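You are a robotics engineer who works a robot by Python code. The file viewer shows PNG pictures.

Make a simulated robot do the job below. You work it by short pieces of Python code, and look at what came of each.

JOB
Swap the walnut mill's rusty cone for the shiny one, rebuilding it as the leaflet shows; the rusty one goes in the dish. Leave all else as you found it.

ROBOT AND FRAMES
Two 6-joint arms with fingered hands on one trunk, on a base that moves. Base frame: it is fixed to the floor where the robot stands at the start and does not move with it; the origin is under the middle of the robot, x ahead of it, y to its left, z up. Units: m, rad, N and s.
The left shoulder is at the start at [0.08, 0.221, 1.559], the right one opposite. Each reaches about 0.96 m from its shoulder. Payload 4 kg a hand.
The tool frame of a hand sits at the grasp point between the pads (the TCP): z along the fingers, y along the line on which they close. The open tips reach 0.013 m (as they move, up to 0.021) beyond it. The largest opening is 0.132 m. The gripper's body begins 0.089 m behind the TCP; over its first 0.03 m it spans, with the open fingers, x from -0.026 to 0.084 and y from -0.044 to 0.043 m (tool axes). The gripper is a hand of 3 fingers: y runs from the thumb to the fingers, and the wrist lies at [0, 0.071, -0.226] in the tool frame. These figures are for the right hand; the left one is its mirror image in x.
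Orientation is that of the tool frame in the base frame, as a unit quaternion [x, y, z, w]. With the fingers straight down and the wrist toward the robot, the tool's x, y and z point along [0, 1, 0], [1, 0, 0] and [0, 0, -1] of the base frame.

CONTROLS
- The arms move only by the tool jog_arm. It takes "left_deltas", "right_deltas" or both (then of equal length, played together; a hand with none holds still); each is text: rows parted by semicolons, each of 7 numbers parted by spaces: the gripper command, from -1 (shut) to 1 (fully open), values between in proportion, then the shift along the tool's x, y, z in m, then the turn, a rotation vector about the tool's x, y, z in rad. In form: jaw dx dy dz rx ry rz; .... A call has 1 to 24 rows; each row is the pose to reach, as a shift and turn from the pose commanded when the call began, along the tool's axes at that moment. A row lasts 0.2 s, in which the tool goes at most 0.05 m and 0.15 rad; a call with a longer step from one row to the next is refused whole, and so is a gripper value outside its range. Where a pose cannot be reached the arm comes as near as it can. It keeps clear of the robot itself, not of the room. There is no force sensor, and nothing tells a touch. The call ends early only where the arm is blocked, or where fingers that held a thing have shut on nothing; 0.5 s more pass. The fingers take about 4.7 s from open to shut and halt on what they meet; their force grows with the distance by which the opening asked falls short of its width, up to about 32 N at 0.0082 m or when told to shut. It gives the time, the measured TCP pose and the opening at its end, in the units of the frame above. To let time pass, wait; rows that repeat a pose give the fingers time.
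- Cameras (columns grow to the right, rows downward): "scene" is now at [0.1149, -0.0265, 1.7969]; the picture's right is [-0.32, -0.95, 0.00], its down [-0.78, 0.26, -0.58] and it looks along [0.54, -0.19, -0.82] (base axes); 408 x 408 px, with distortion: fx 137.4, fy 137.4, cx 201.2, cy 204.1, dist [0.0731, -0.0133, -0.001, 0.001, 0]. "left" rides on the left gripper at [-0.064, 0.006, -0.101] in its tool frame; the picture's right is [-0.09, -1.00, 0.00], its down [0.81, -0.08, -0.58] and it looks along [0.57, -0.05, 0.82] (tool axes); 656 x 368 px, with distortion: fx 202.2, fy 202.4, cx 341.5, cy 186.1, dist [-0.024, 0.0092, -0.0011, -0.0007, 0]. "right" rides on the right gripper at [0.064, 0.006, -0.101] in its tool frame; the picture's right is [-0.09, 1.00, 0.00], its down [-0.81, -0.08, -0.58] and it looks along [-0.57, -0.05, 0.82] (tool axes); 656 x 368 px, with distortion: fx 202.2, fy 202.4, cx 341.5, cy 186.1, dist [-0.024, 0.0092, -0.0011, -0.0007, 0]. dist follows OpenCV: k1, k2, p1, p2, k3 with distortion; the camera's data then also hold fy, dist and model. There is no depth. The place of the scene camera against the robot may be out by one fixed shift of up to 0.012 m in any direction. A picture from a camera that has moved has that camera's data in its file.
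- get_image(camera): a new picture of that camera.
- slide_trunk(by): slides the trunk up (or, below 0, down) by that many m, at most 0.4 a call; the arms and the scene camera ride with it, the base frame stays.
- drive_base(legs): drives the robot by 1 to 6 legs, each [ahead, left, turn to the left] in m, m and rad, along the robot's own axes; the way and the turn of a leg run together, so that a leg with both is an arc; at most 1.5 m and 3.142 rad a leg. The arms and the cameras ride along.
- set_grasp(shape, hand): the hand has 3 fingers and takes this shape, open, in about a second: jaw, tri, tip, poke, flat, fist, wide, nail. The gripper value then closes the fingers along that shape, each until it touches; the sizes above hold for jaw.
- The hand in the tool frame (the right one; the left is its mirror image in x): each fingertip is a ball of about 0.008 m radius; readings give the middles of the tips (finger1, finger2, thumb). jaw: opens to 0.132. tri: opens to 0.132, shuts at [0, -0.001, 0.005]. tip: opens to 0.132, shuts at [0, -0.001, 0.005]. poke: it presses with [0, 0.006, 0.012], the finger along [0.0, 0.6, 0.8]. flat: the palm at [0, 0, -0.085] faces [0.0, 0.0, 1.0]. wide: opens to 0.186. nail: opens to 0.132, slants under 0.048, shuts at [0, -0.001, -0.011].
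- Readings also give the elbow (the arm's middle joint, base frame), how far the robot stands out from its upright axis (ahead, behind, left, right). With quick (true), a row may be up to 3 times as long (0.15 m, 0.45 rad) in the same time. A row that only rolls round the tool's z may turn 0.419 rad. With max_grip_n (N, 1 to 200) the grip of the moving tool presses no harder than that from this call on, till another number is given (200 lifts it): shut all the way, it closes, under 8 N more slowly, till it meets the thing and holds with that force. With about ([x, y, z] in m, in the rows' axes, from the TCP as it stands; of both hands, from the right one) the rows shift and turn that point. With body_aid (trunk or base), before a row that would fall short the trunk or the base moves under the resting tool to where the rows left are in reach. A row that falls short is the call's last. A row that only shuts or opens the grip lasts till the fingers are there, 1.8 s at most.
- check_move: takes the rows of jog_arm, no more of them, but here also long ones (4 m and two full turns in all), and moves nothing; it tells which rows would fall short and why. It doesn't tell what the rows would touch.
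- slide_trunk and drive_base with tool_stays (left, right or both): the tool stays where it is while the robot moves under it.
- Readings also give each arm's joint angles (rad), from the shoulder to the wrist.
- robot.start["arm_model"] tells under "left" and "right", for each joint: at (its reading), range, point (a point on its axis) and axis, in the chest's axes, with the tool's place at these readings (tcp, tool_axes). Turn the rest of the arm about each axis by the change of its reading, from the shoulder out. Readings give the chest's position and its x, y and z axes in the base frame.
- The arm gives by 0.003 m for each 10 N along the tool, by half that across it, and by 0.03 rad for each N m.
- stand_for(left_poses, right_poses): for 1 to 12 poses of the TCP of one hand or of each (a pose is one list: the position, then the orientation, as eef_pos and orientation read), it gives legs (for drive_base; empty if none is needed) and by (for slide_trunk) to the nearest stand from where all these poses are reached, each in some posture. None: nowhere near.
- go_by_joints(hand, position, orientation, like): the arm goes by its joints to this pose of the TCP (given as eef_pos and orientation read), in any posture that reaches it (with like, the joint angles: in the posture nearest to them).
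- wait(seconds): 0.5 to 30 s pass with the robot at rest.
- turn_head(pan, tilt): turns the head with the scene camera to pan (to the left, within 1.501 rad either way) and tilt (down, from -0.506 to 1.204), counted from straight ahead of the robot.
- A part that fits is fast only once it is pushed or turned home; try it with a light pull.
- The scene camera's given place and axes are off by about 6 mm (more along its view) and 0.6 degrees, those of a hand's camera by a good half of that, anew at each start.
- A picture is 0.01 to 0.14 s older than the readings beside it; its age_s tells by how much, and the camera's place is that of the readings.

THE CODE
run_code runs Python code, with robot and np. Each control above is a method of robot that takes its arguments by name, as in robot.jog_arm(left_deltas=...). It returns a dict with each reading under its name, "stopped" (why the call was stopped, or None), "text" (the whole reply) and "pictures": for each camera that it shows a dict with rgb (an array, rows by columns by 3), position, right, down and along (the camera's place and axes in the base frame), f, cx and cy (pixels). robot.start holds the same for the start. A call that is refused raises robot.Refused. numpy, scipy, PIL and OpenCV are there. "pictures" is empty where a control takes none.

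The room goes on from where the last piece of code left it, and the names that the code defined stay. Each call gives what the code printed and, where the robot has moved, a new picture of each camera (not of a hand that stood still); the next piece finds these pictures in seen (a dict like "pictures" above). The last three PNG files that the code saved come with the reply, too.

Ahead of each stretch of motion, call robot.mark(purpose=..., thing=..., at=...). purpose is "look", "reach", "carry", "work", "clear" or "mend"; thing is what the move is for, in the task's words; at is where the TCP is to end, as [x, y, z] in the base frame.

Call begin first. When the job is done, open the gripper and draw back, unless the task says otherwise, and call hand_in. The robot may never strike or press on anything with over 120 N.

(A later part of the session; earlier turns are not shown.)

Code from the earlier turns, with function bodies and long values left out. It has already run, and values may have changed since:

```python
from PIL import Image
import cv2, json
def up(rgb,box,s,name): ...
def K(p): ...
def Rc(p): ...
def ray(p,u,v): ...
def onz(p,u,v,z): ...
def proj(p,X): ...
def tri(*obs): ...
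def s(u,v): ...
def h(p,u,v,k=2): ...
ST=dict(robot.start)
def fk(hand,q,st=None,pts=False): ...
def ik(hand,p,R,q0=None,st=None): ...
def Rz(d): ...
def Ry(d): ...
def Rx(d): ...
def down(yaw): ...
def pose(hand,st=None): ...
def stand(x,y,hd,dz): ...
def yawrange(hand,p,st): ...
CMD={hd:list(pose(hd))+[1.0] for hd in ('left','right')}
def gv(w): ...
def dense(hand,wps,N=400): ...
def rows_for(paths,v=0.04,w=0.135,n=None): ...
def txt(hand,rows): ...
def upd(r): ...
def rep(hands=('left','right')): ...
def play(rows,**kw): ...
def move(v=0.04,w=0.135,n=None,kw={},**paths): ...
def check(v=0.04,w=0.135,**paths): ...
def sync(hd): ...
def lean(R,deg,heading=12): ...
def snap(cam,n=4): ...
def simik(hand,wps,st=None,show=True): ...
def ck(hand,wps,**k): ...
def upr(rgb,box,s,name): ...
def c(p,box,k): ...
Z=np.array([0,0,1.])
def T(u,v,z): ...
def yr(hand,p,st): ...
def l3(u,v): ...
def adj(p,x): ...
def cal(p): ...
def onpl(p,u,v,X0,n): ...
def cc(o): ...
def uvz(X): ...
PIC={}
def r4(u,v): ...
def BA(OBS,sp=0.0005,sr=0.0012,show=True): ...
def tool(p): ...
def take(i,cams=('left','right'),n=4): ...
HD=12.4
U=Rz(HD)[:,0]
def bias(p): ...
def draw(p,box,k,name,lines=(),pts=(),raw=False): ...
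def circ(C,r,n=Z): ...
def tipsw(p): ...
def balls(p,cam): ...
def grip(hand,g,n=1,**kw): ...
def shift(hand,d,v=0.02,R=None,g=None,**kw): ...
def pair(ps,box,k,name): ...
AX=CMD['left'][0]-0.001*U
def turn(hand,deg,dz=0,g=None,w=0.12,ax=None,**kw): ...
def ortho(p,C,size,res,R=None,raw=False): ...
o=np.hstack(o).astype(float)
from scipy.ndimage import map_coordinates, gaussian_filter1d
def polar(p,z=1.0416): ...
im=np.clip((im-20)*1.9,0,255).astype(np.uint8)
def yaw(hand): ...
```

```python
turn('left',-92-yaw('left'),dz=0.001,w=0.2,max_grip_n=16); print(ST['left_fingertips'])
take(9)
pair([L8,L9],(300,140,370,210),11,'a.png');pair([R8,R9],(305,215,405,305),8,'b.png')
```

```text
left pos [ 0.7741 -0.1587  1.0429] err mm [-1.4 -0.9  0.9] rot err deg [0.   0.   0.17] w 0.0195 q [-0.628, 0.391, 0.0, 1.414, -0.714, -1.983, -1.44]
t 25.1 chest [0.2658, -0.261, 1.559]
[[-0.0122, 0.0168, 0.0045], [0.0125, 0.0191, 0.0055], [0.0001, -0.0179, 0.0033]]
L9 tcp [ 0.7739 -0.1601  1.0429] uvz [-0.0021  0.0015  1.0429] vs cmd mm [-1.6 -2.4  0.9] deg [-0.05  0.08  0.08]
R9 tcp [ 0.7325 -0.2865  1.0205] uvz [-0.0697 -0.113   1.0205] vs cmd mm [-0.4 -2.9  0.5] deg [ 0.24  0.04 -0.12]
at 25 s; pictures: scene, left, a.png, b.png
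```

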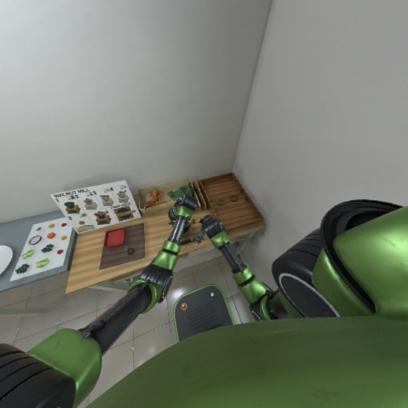

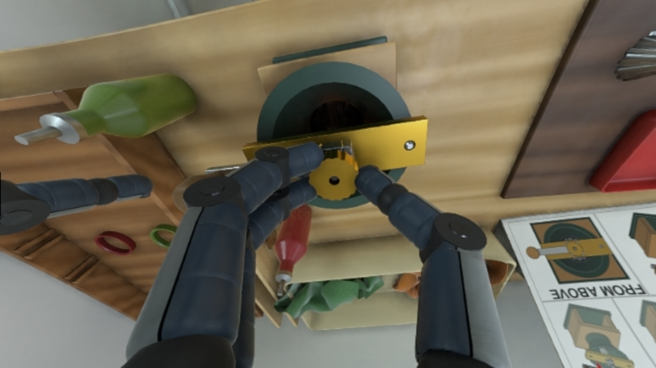

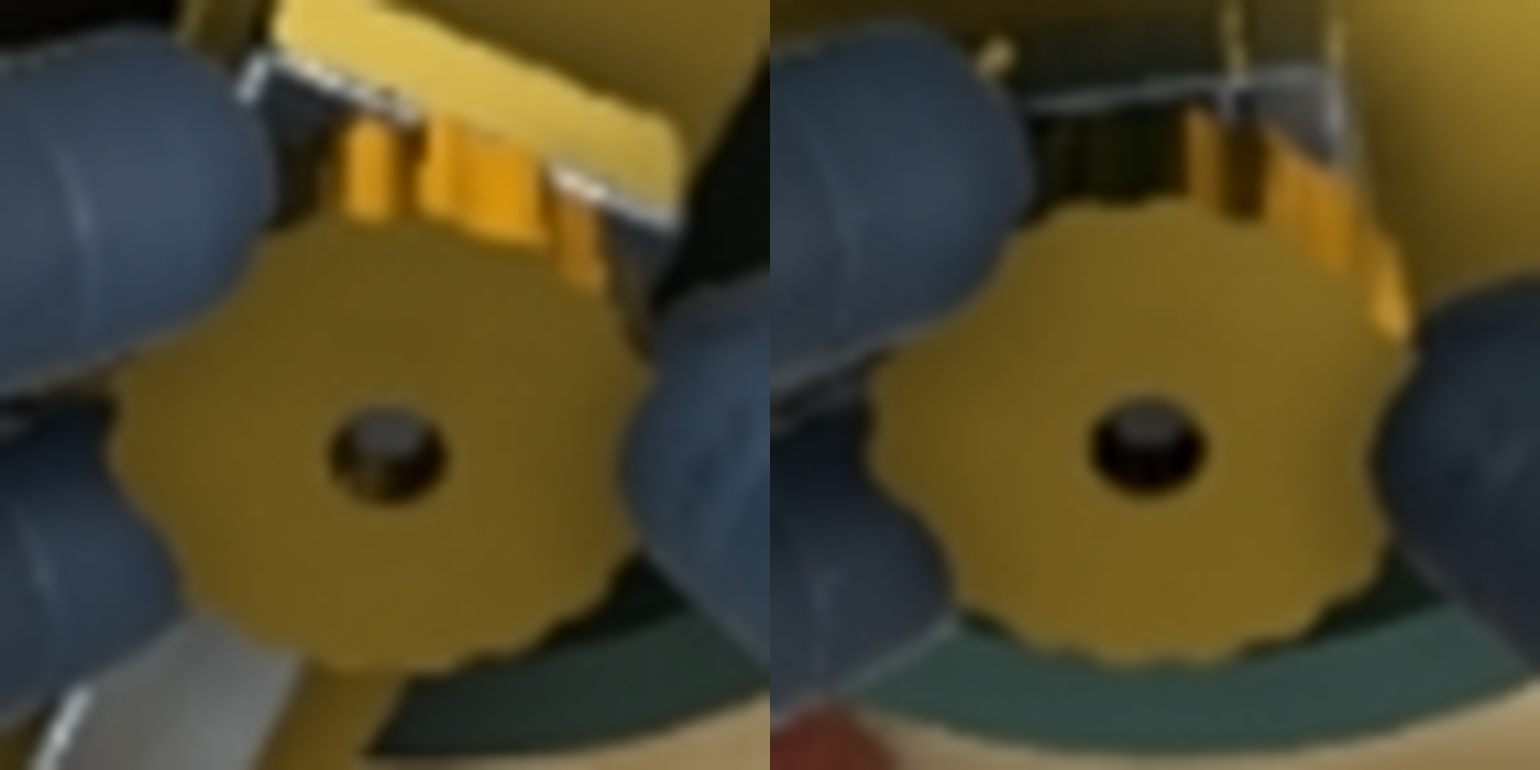

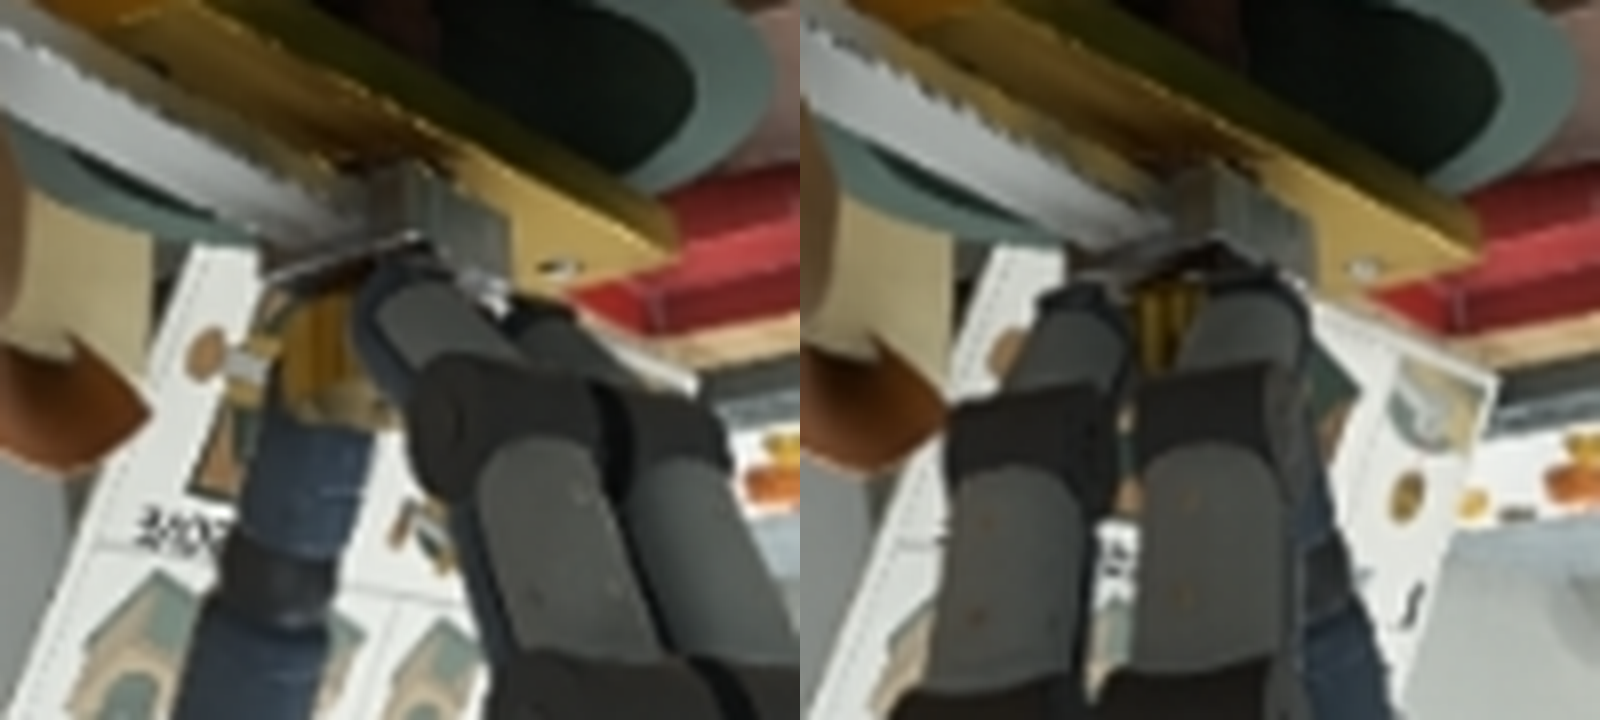

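```python
def arc(p,R,deg,dz,g,w,ax=None):
    ax=AX if ax is None else ax; n=int(np.ceil(abs(np.radians(deg))/w)); rows=[]
    for i in range(1,n+1):
        Q=Rz(deg*i/n); rows.append((ax+Q@(p-ax)+Z*dz*i/n,Q@R,g))
    return rows
def stroke(y0,z0,y1,z1,F=16,wopen=0.044,w=0.28):
    p,R,_=CMD['left']; go=gv(wopen)
    rows=[(p,R,go)]+arc(p,R,(y0-yaw('left')+180)%360-180,z0-p[2],go,0.34)
    p,R,_=rows[-1]; rows+=[(p,R,-1)]+arc(p,R,y1-y0,z1-z0,-1,w)
    play({'left':rows},max_grip_n=F); print(ST['left_fingertips'])
TURNED=69
stroke(-186,1.040,-92,1.0435); TURNED+=94
take(10)
pair([L9,L10],(300,140,370,210),11,'a.png');pair([R9,R10],(305,215,405,305),8,'b.png')
```

```text
left pos [ 0.7732 -0.1592  1.0423] err mm [-2.3 -1.4 -1.2] rot err deg [ 0.23  0.11 -0.06] w 0.0213 q [-0.632, 0.391, 0.0, 1.412, -0.719, -1.986, -1.44]
t 30.7 chest [0.2654, -0.2607, 1.559]
[[-0.0119, 0.0146, 0.0048], [0.0121, 0.0196, 0.0049], [-0.0004, -0.0196, 0.003]]
L10 tcp [ 0.7731 -0.1607  1.0433] uvz [-0.003   0.0011  1.0433] vs cmd mm [-2.4 -3.  -0.2] deg [0.28 0.14 0.12]
R10 tcp [ 0.7324 -0.2863  1.0207] uvz [-0.0698 -0.1128  1.0207] vs cmd mm [-0.5 -2.7  0.7] deg [ 0.22  0.03 -0.12]
at 31 s; pictures: scene, a.png, b.png
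```

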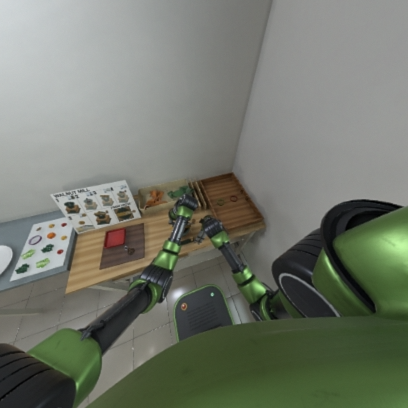

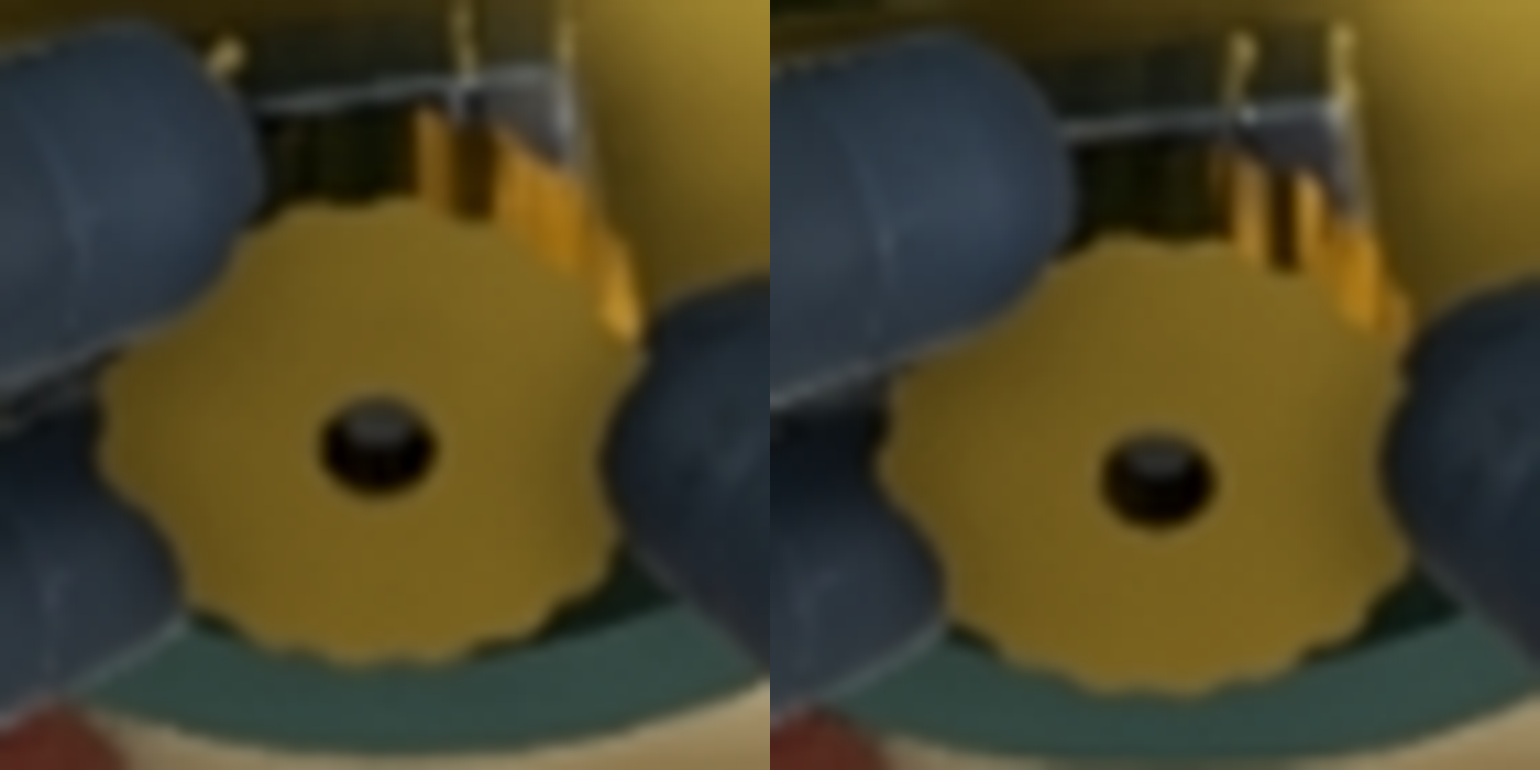

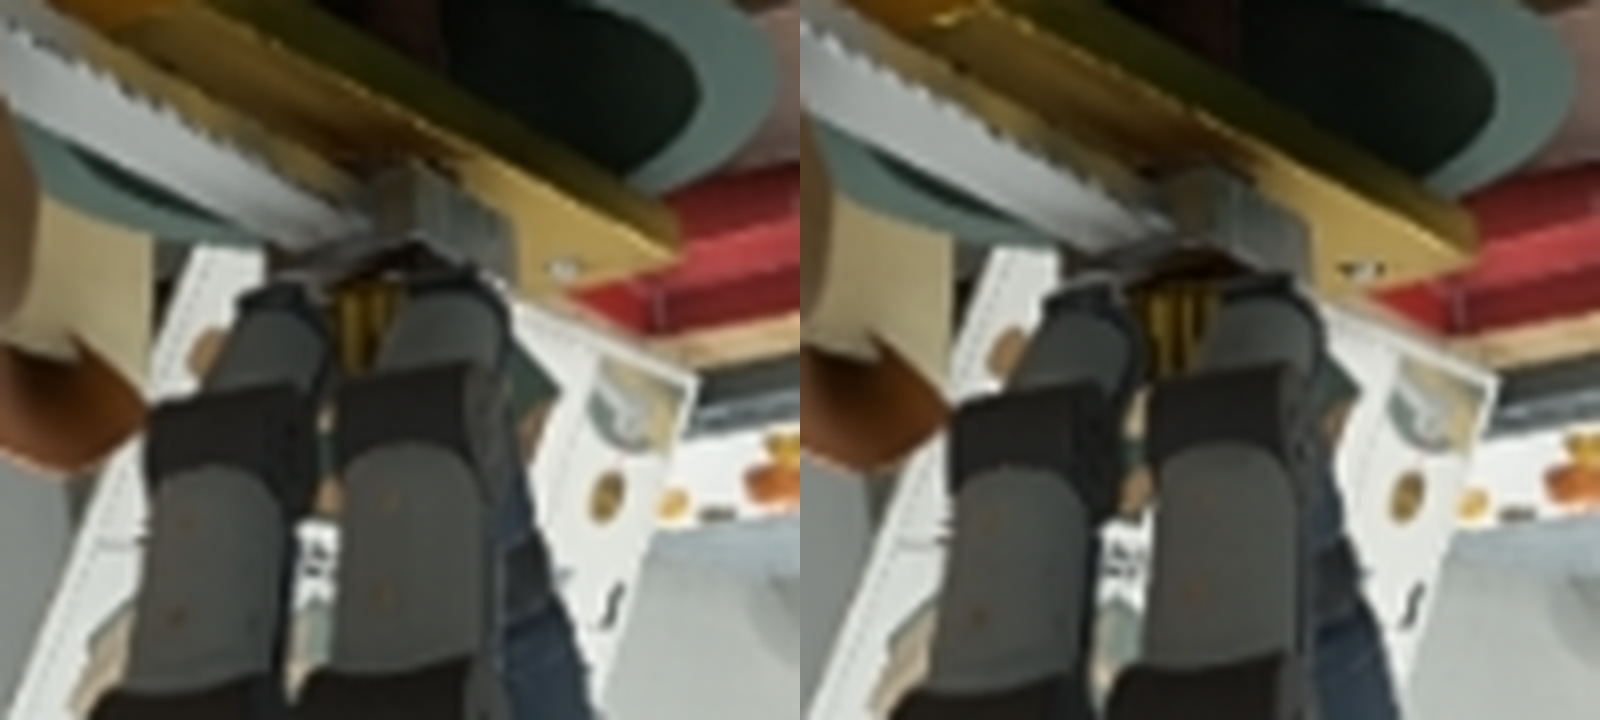

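```python
def nutpose(y,z):
    R=down(y); k=np.clip((y+167.6)/75.6,0,1)
    a=AX+k*0.0015*U+OFFN; p=a-0.001*R[:,1]; p[2]=z; return p,R
OFFN=np.zeros(3)
def sweep(y0,z0,y1,z1,g,w):
    n=int(np.ceil(abs(np.radians(y1-y0))/w)); return [nutpose(y0+(y1-y0)*i/n,z0+(z1-z0)*i/n)+(g,) for i in range(1,n+1)]
def back(y0,y1,z1,wopen=0.044):
    p,R,_=CMD['left']; play({'left':[(p,R,gv(wopen))]+sweep(y0,p[2],y1,z1,gv(wopen),0.34)})
def fwd(y0,y1,z1,F=16,w=0.28):
    p,R,_=CMD['left']; play({'left':[(p,R,-1)]+sweep(y0,p[2],y1,z1,-1,w)},max_grip_n=F); print(ST['left_fingertips'])
back(-92,-186,1.0405); take(11)
fwd(-186,-92,1.0445); TURNED+=94; take(12)
pair([L11,L12],(300,140,370,210),11,'a.png');pair([R11,R12],(305,215,405,305),8,'b.png')
```

```text
left pos [ 0.7754 -0.1602  1.0427] err mm [-1.1 -1.3  2.2] rot err deg [ 0.24 -0.09  0.32] w 0.0432 q [-0.529, 0.154, 0.0, 1.745, -0.141, -1.211, -2.939]
t 33.9 chest [0.2658, -0.2592, 1.5589]
L11 tcp [ 0.7764 -0.1593  1.0433] uvz [0.0005 0.0017 1.0433] vs cmd mm [-0.  -0.4  2.8] deg [0.26 0.05 0.3 ]
R11 tcp [ 0.7329 -0.2855  1.0193] uvz [-0.0691 -0.1122  1.0193] vs cmd mm [ 0.  -2.  -0.7] deg [ 0.02  0.07 -0.11]
left pos [ 0.774  -0.1613  1.0433] err mm [-3.  -3.9 -1.2] rot err deg [ 0.57 -0.01  0.28] w 0.0216 q [-0.634, 0.391, 0.0, 1.412, -0.723, -1.988, -1.436]
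t 37.1 chest [0.2662, -0.2621, 1.5585]
[[-0.012, 0.0158, 0.0043], [0.0117, 0.0188, 0.0053], [-0.0001, -0.0193, 0.0029]]
L12 tcp [ 0.7732 -0.1604  1.0428] uvz [-0.0029  0.0013  1.0428] vs cmd mm [-3.8 -3.  -1.7] deg [0.4  0.05 0.26]
R12 tcp [ 0.7341 -0.2863  1.0195] uvz [-0.0681 -0.1132  1.0195] vs cmd mm [ 1.2 -2.7 -0.5] deg [ 0.15  0.07 -0.09]
at 37 s; pictures: scene, a.png, b.png
```

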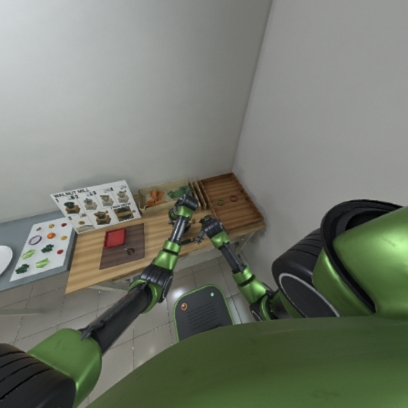

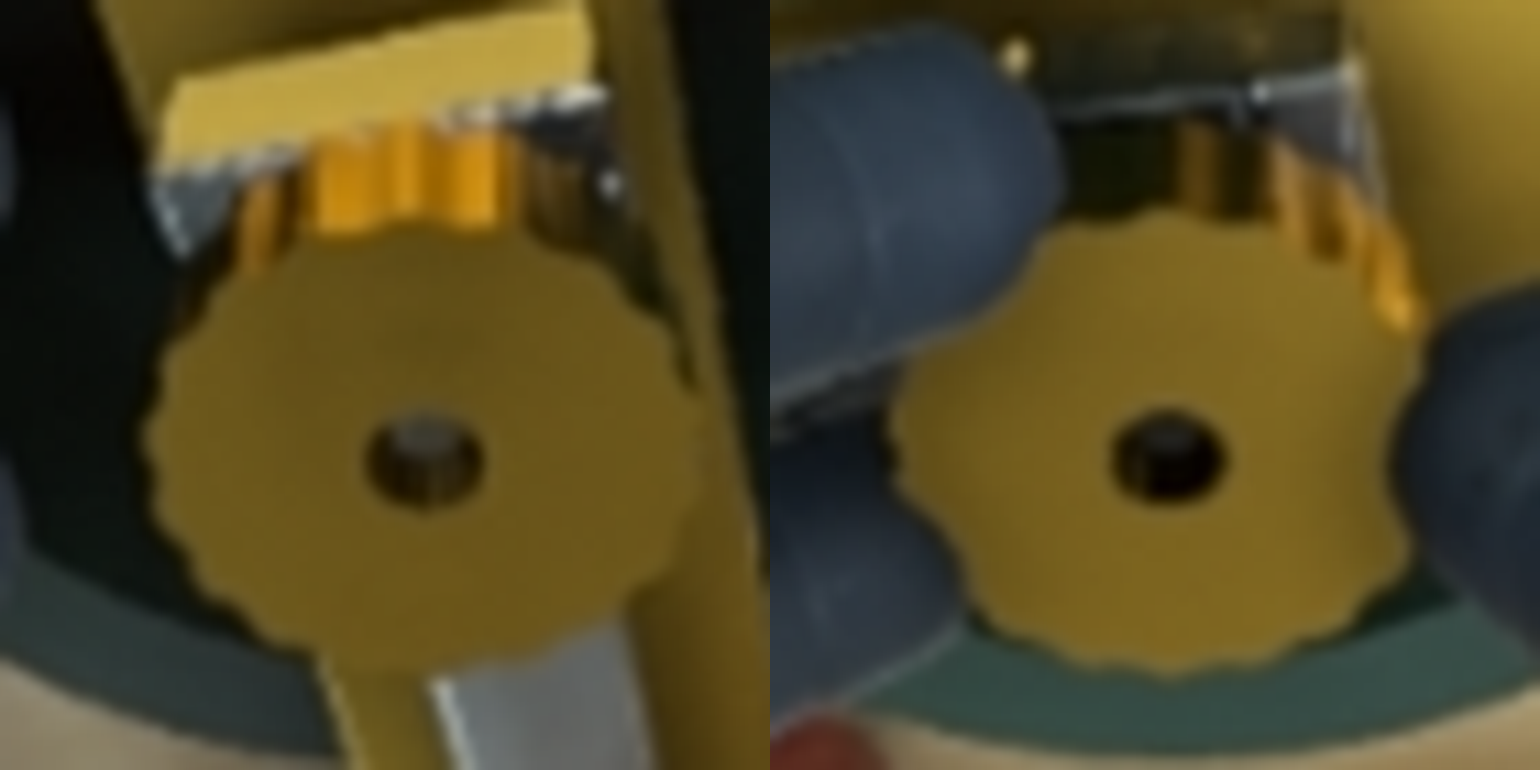

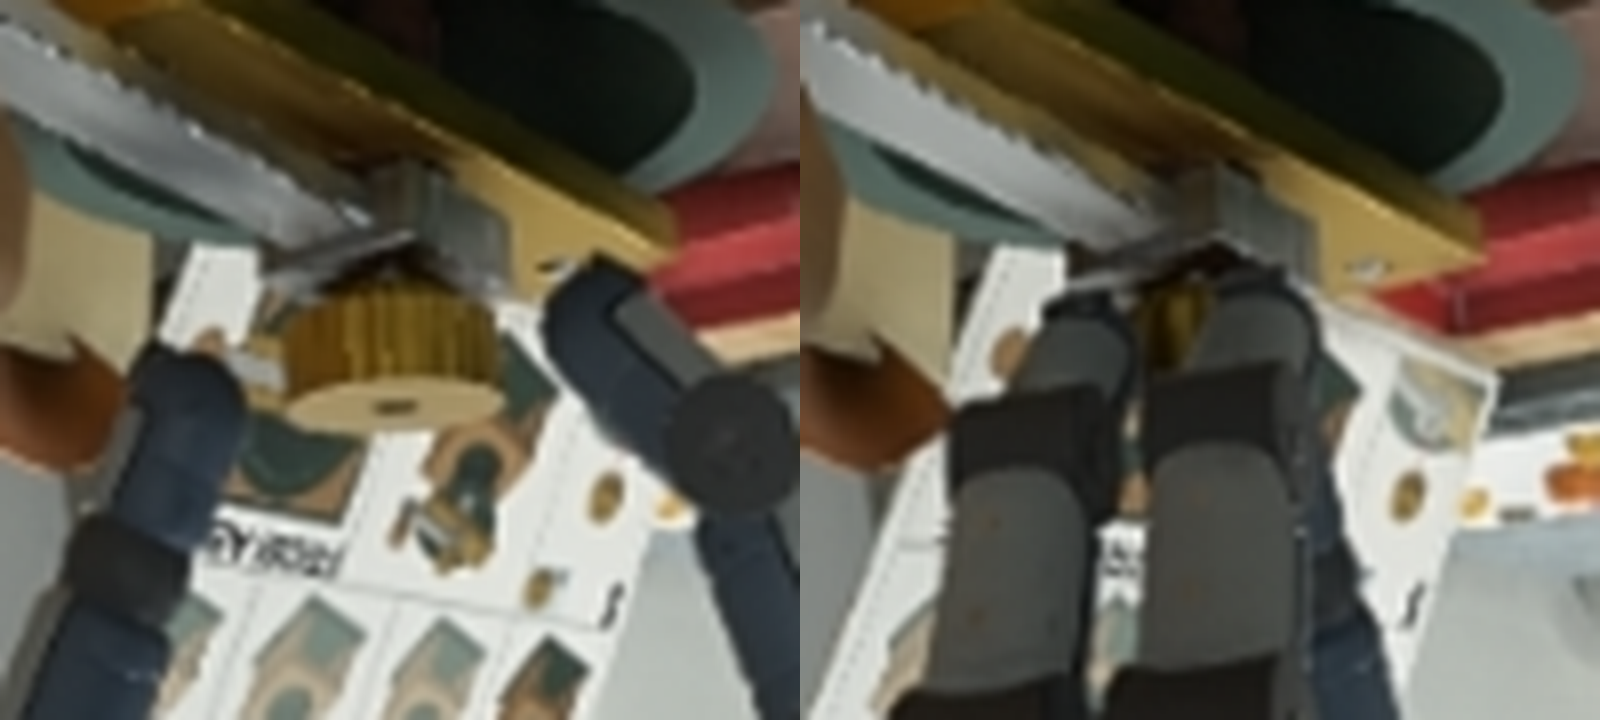

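```python
def nutpose(y,z):
    R=down(y); p=AX+OFFN-0.001*R[:,1]; p[2]=z; return p,R
back(-92,-186,1.0395); take(13)
fwd(-186,-92,1.0435); TURNED+=94; take(14)
pair([L13,L14],(300,140,370,210),11,'a.png');pair([R5,R11,R13],(335,235,375,275),13,'b.png')
```

```text
left pos [ 0.7753 -0.1579  1.0402] err mm [-1.2  1.   0.7] rot err deg [ 0.15 -0.17 -0.  ] w 0.0436 q [-0.527, 0.152, 0.0, 1.744, -0.14, -1.208, -2.946]
t 39.7 chest [0.2648, -0.2597, 1.5572]
L13 tcp [ 0.7762 -0.159   1.0409] uvz [0.0004 0.0021 1.0409] vs cmd mm [-0.3 -0.1  1.4] deg [ 0.33  0.01 -0.05]
R13 tcp [ 0.7346 -0.2849  1.0184] uvz [-0.0673 -0.112   1.0184] vs cmd mm [ 1.8 -1.3 -1.6] deg [ 0.1   0.02 -0.09]
left pos [ 0.7727 -0.1601  1.0413] err mm [-2.8 -2.3 -2.2] rot err deg [0.12 0.11 0.05] w 0.0211 q [-0.632, 0.389, 0.0, 1.414, -0.717, -1.984, -1.44]
t 42.9 chest [0.2657, -0.2603, 1.5591]
[[-0.012, 0.014, 0.0048], [0.0118, 0.0195, 0.0053], [0.0002, -0.0186, 0.0035]]
L14 tcp [ 0.7738 -0.1601  1.0423] uvz [-0.0022  0.0015  1.0423] vs cmd mm [-1.7 -2.3 -1.2] deg [0.06 0.08 0.05]
R14 tcp [ 0.7326 -0.2861  1.0202] uvz [-0.0695 -0.1126  1.0202] vs cmd mm [-0.3 -2.5  0.2] deg [ 0.2   0.04 -0.19]
at 43 s; pictures: scene, a.png, b.png
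```

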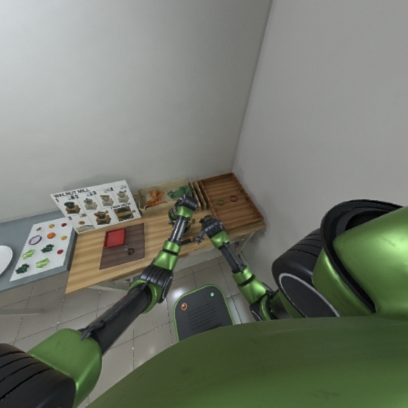

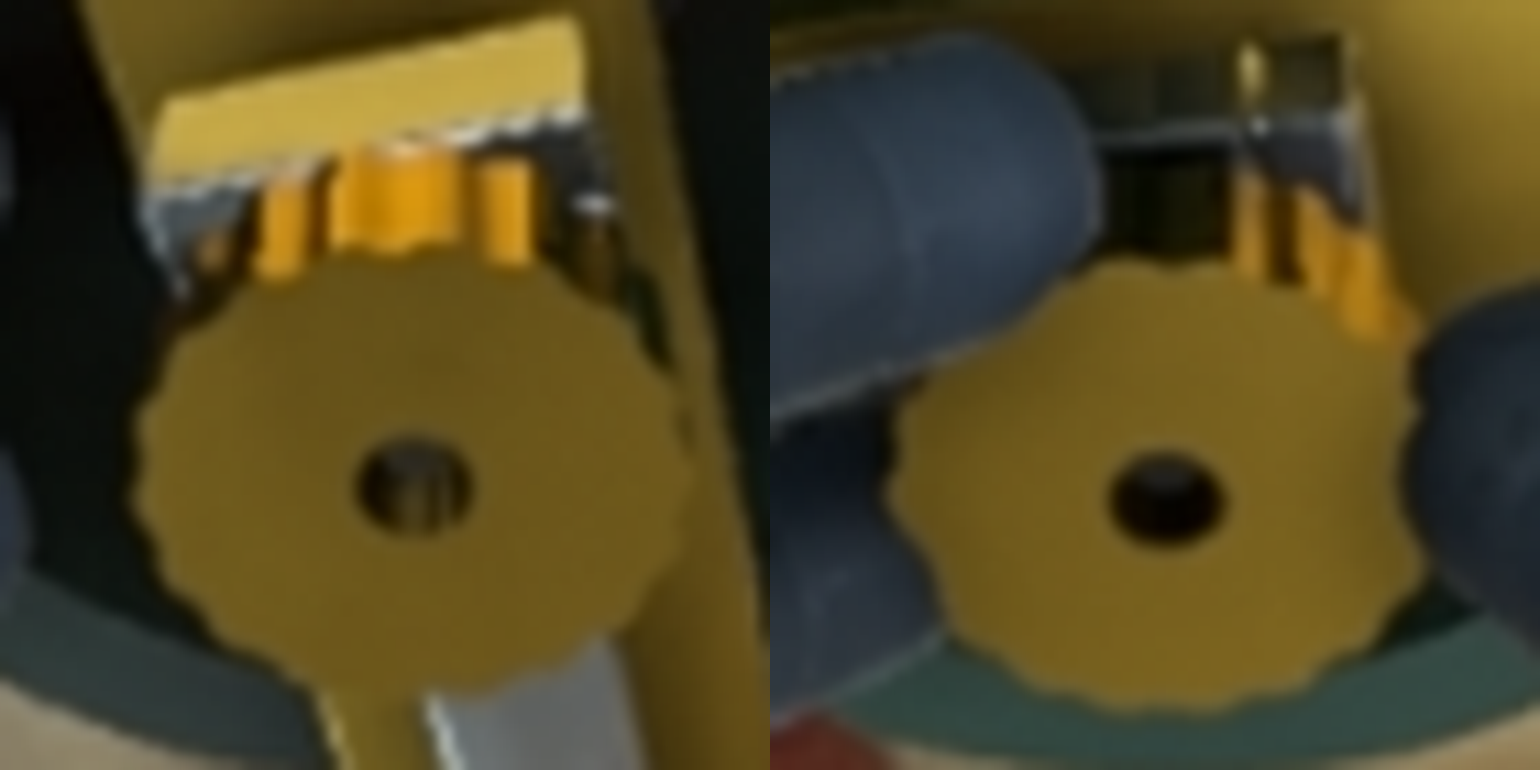

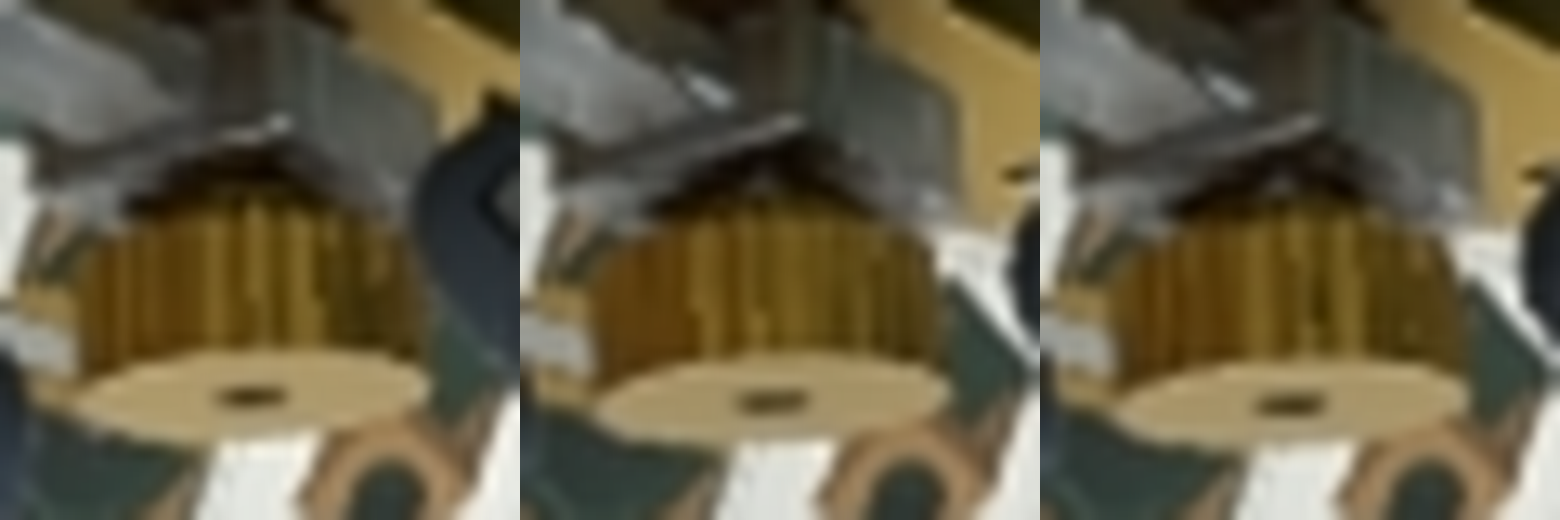

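```python
def nutpose(y,z):
    R=down(y); p=AX+OFFN-0.001*R[:,1]+0.001*R[:,0]*np.clip((-92-y)/94,0,1); p[2]=z; return p,R
back(-92,-186,1.040); take(15)
fwd(-186,-92,1.0438); TURNED+=94; take(16)
pair([L15,L16],(300,140,370,210),11,'a.png');pair([R13,R15,R16],(335,235,375,275),13,'b.png')
```

```text
left pos [ 0.7774 -0.1596  1.041 ] err mm [1.  0.3 1. ] rot err deg [ 0.23 -0.26 -0.  ] w 0.044 q [-0.527, 0.154, 0.0, 1.744, -0.136, -1.206, -2.946]
t 45.5 chest [0.2655, -0.2584, 1.5581]
L15 tcp [ 0.7774 -0.158   1.0408] uvz [0.0017 0.0028 1.0408] vs cmd mm [1.  1.8 0.8] deg [ 0.19 -0.1   0.03]
R15 tcp [ 0.7328 -0.2851  1.02  ] uvz [-0.0691 -0.1118  1.02  ] vs cmd mm [-0.1 -1.5  0. ] deg [ 0.2   0.13 -0.1 ]
left pos [ 0.7733 -0.161   1.0417] err mm [-2.2 -3.2 -2.1] rot err deg [ 0.23 -0.12  0.17] w 0.0218 q [-0.634, 0.387, 0.0, 1.417, -0.719, -1.984, -1.438]
t 48.7 chest [0.266, -0.26, 1.5586]
[[-0.0114, 0.0154, 0.0049], [0.0124, 0.0187, 0.0046], [0.0005, -0.0192, 0.0026]]
L16 tcp [ 0.7738 -0.1609  1.0419] uvz [-0.0024  0.0008  1.0419] vs cmd mm [-1.7 -3.1 -1.9] deg [ 0.16 -0.04 -0.  ]
R16 tcp [ 0.7329 -0.2856  1.0203] uvz [-0.0691 -0.1122  1.0203] vs cmd mm [-0.  -2.   0.3] deg [ 0.18  0.01 -0.18]
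at 49 s; pictures: scene, a.png, b.png
```

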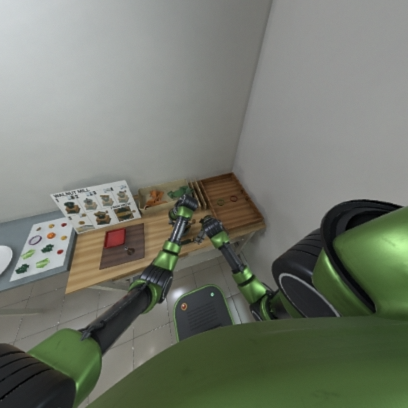

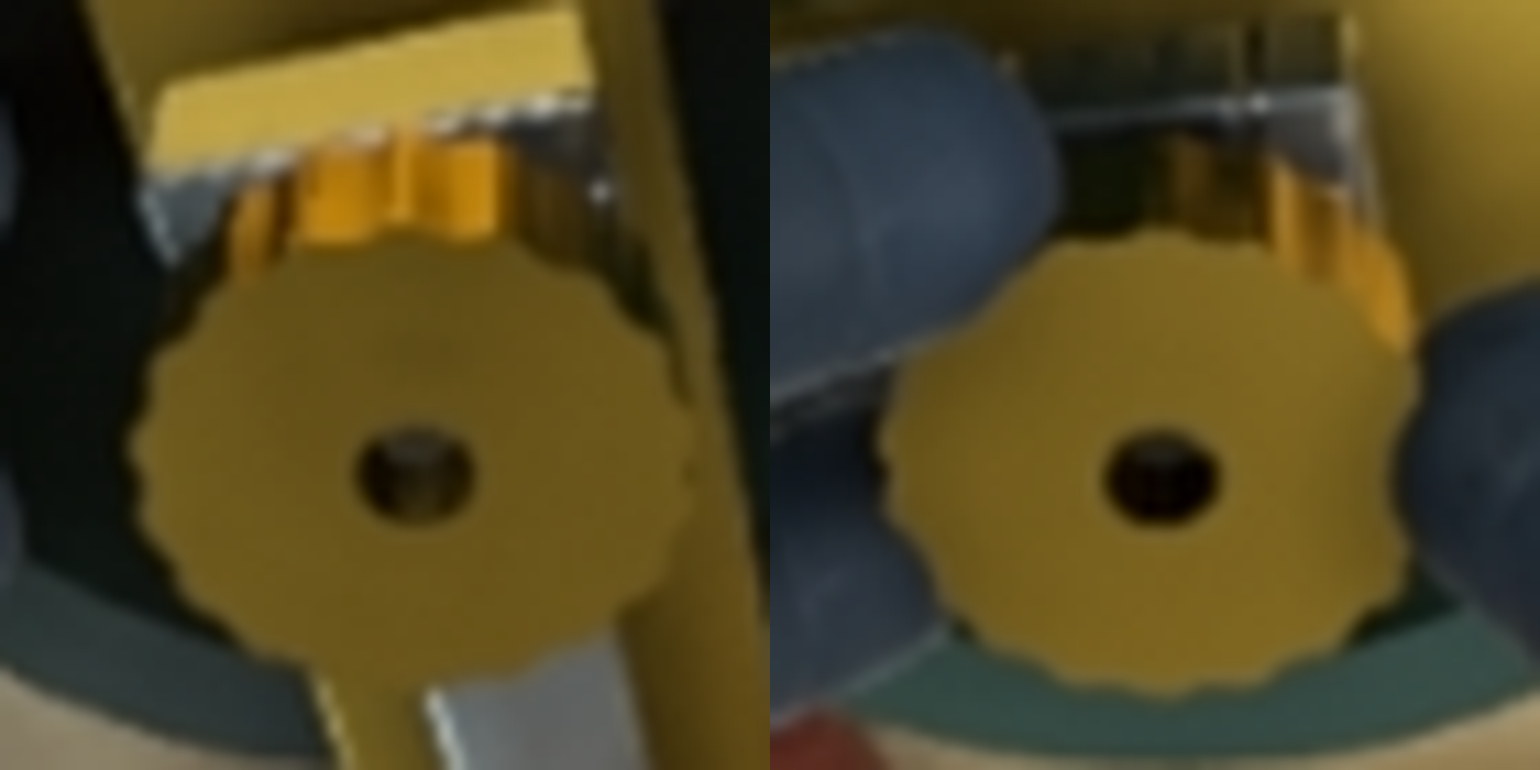

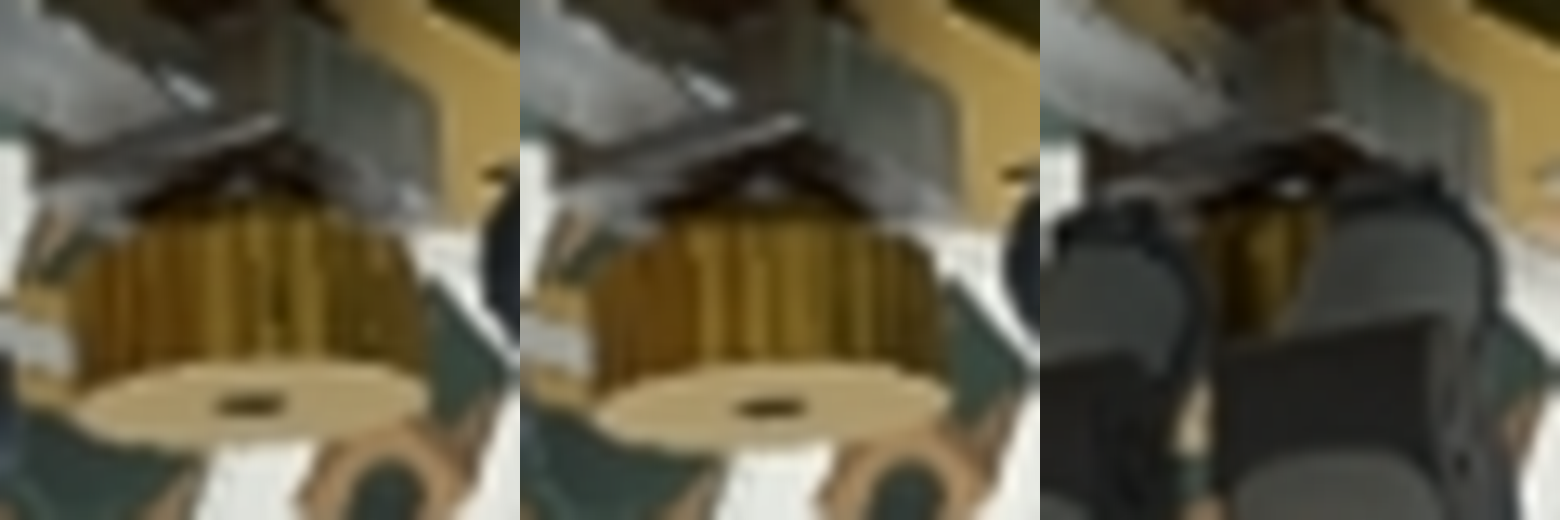

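```python
NP=17
for it in range(2):
    rise=TURNED/360*0.00125
    back(-92,-186,1.039+rise); take(NP)
    fwd(-186,-92,1.0428+rise); TURNED+=94; take(NP+1); NP+=2
    e=(bias(PIC['L%d'%(NP-1)])[2]+pose('left')[0][2]-CMD['left'][0][2])/2; print('TURNED',TURNED,'e',e)
    if e>-0.0006: break
pair([PIC['L%d'%(NP-2)],PIC['L%d'%(NP-1)]],(300,140,370,210),11,'a.png');pair([R15,PIC['R%d'%(NP-2)],PIC['R%d'%(NP-1)]],(335,235,375,275),13,'b.png')
```

```text
left pos [ 0.776  -0.162   1.0434] err mm [-0.4 -2.1  2.9] rot err deg [ 0.24 -0.09  0.16] w 0.0444 q [-0.531, 0.155, 0.0, 1.747, -0.141, -1.213, -2.939]
t 51.3 chest [0.2648, -0.2597, 1.5585]
L17 tcp [ 0.7762 -0.1612  1.044 ] uvz [-0.0002 -0.0001  1.044 ] vs cmd mm [-0.2 -1.3  3.4] deg [0.09 0.01 0.27]
R17 tcp [ 0.732 -0.285  1.02 ] uvz [-0.0699 -0.1115  1.02  ] vs cmd mm [-0.9 -1.5 -0. ] deg [ 0.18  0.09 -0.14]
left pos [ 0.775  -0.1602  1.0428] err mm [-0.5 -2.4 -1.5] rot err deg [ 0.23 -0.23  0.28] w 0.0227 q [-0.634, 0.389, 0.0, 1.421, -0.721, -1.988, -1.436]
t 54.3 chest [0.2673, -0.2611, 1.5586]
[[-0.0119, 0.0178, 0.0047], [0.0126, 0.019, 0.005], [0.0001, -0.0195, 0.0037]]
L18 tcp [ 0.7756 -0.1608  1.0434] uvz [-0.0007  0.0004  1.0434] vs cmd mm [ 0.1 -3.1 -1. ] deg [ 0.12 -0.23  0.27]
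R18 tcp [ 0.7324 -0.2854  1.0195] uvz [-0.0695 -0.1119  1.0195] vs cmd mm [-0.4 -1.8 -0.5] deg [ 0.23  0.03 -0.11]
TURNED 539 e -0.0012624345055955999
left pos [ 0.7768 -0.1606  1.0421] err mm [ 0.4 -0.7  1.2] rot err deg [ 0.07 -0.25  0.16] w 0.044 q [-0.527, 0.152, 0.0, 1.747, -0.138, -1.21, -2.944]
t 57.1 chest [0.2653, -0.2605, 1.5579]
L19 tcp [ 0.7764 -0.1606  1.0427] uvz [0.0002 0.0004 1.0427] vs cmd mm [ 0.1 -0.8  1.8] deg [ 0.13 -0.04 -0.04]
R19 tcp [ 0.7327 -0.2845  1.0205] uvz [-0.069  -0.1112  1.0205] vs cmd mm [-0.1 -1.   0.5] deg [ 0.12  0.07 -0.14]
left pos [ 0.7737 -0.1601  1.043 ] err mm [-1.8 -2.3 -1.7] rot err deg [ 0.34 -0.01  0.4 ] w 0.0224 q [-0.634, 0.391, 0.0, 1.415, -0.721, -1.991, -1.436]
t 60.3 chest [0.2674, -0.2606, 1.5581]
[[-0.0121, 0.0173, 0.0055], [0.0125, 0.0184, 0.005], [0.0007, -0.0191, 0.0033]]
L20 tcp [ 0.7757 -0.1607  1.0445] uvz [-0.0005  0.0005  1.0445] vs cmd mm [ 0.2 -3.  -0.2] deg [ 0.25 -0.06  0.43]
R20 tcp [ 0.7327 -0.2861  1.0202] uvz [-0.0694 -0.1127  1.0202] vs cmd mm [-0.2 -2.5  0.2] deg [ 0.22  0.07 -0.09]
TURNED 633 e -0.0009297628954344495
at 60 s; pictures: scene, a.png, b.png
```

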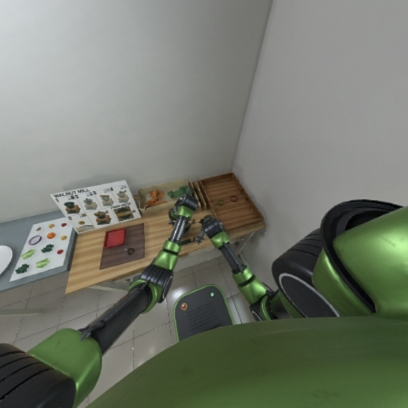

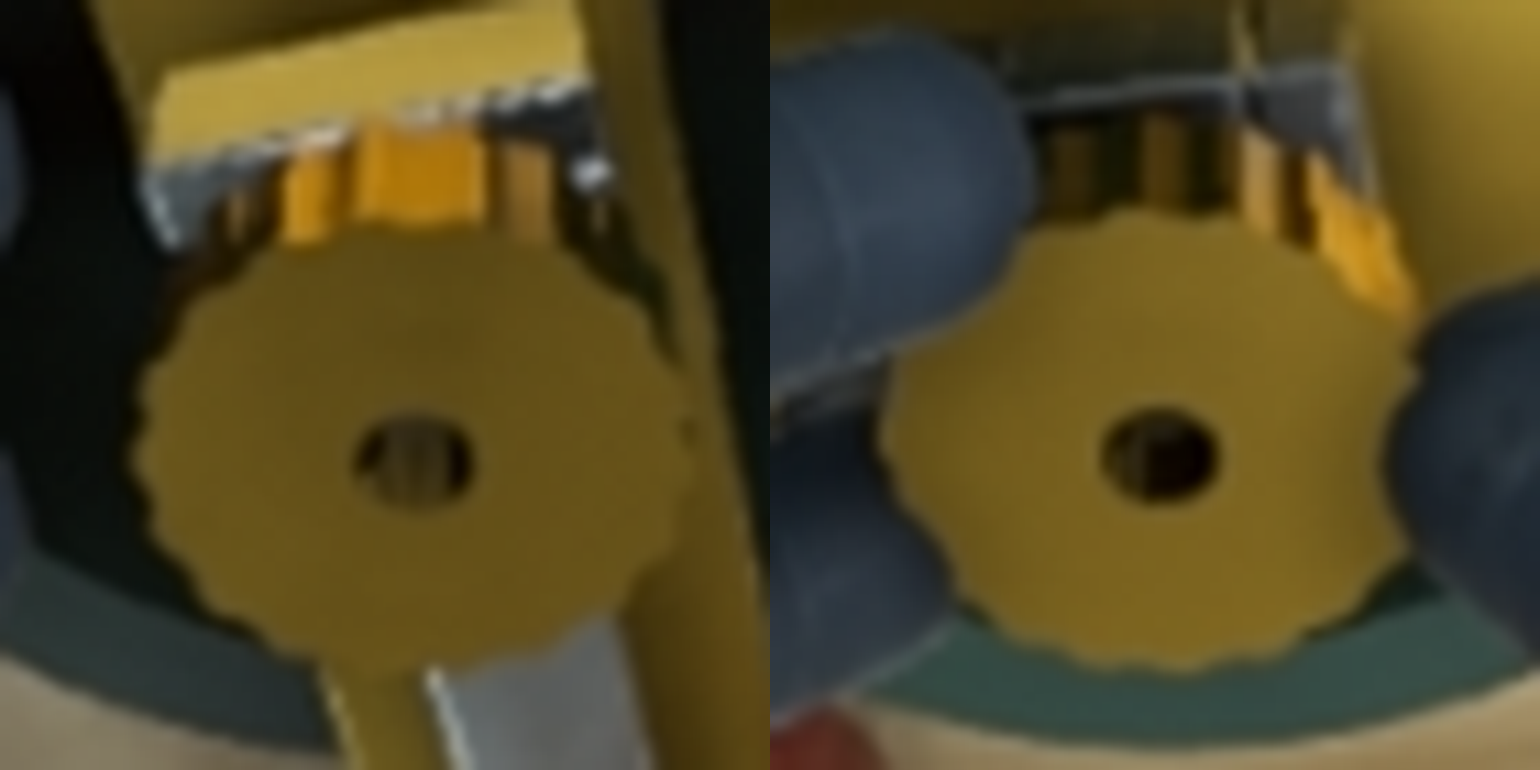

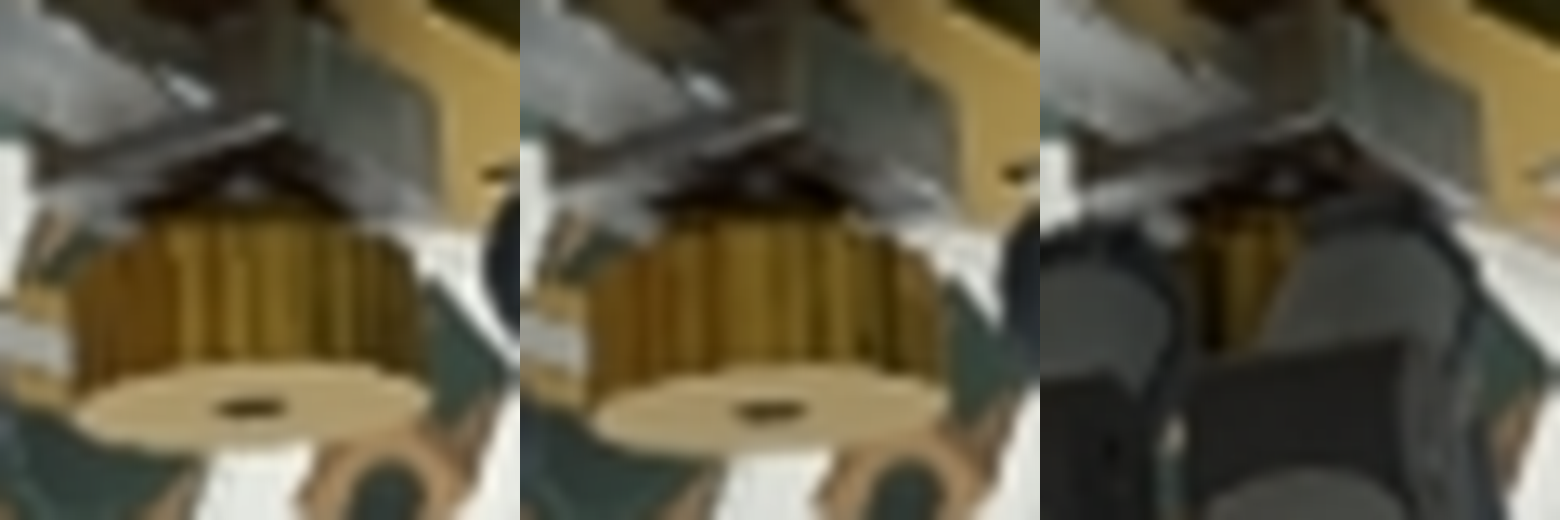

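```python
shift('left',[0,0,0.0025]); print(ST['left_fingertips']); take(21)
pair([L20,L21],(300,130,370,210),10,'a.png');pair([R19,R20,R21],(335,235,375,275),13,'b.png')
```

```text
left pos [ 0.7736 -0.16    1.0434] err mm [-1.9 -2.2 -3.8] rot err deg [0.23 0.11 0.51] w 0.0221 q [-0.632, 0.393, 0.0, 1.417, -0.719, -1.993, -1.436]
t 60.7 chest [0.2677, -0.2606, 1.558]
[[-0.0121, 0.0173, 0.0055], [0.0118, 0.0191, 0.0051], [0.0007, -0.0191, 0.0033]]
L21 tcp [ 0.7744 -0.1596  1.0445] uvz [-0.0016  0.0019  1.0445] vs cmd mm [-1.1 -1.8 -2.7] deg [0.21 0.04 0.53]
R21 tcp [ 0.7329 -0.286   1.0199] uvz [-0.0692 -0.1126  1.0199] vs cmd mm [ 0.1 -2.4 -0.1] deg [ 0.21  0.1  -0.09]
at 61 s; pictures: scene, a.png, b.png
```

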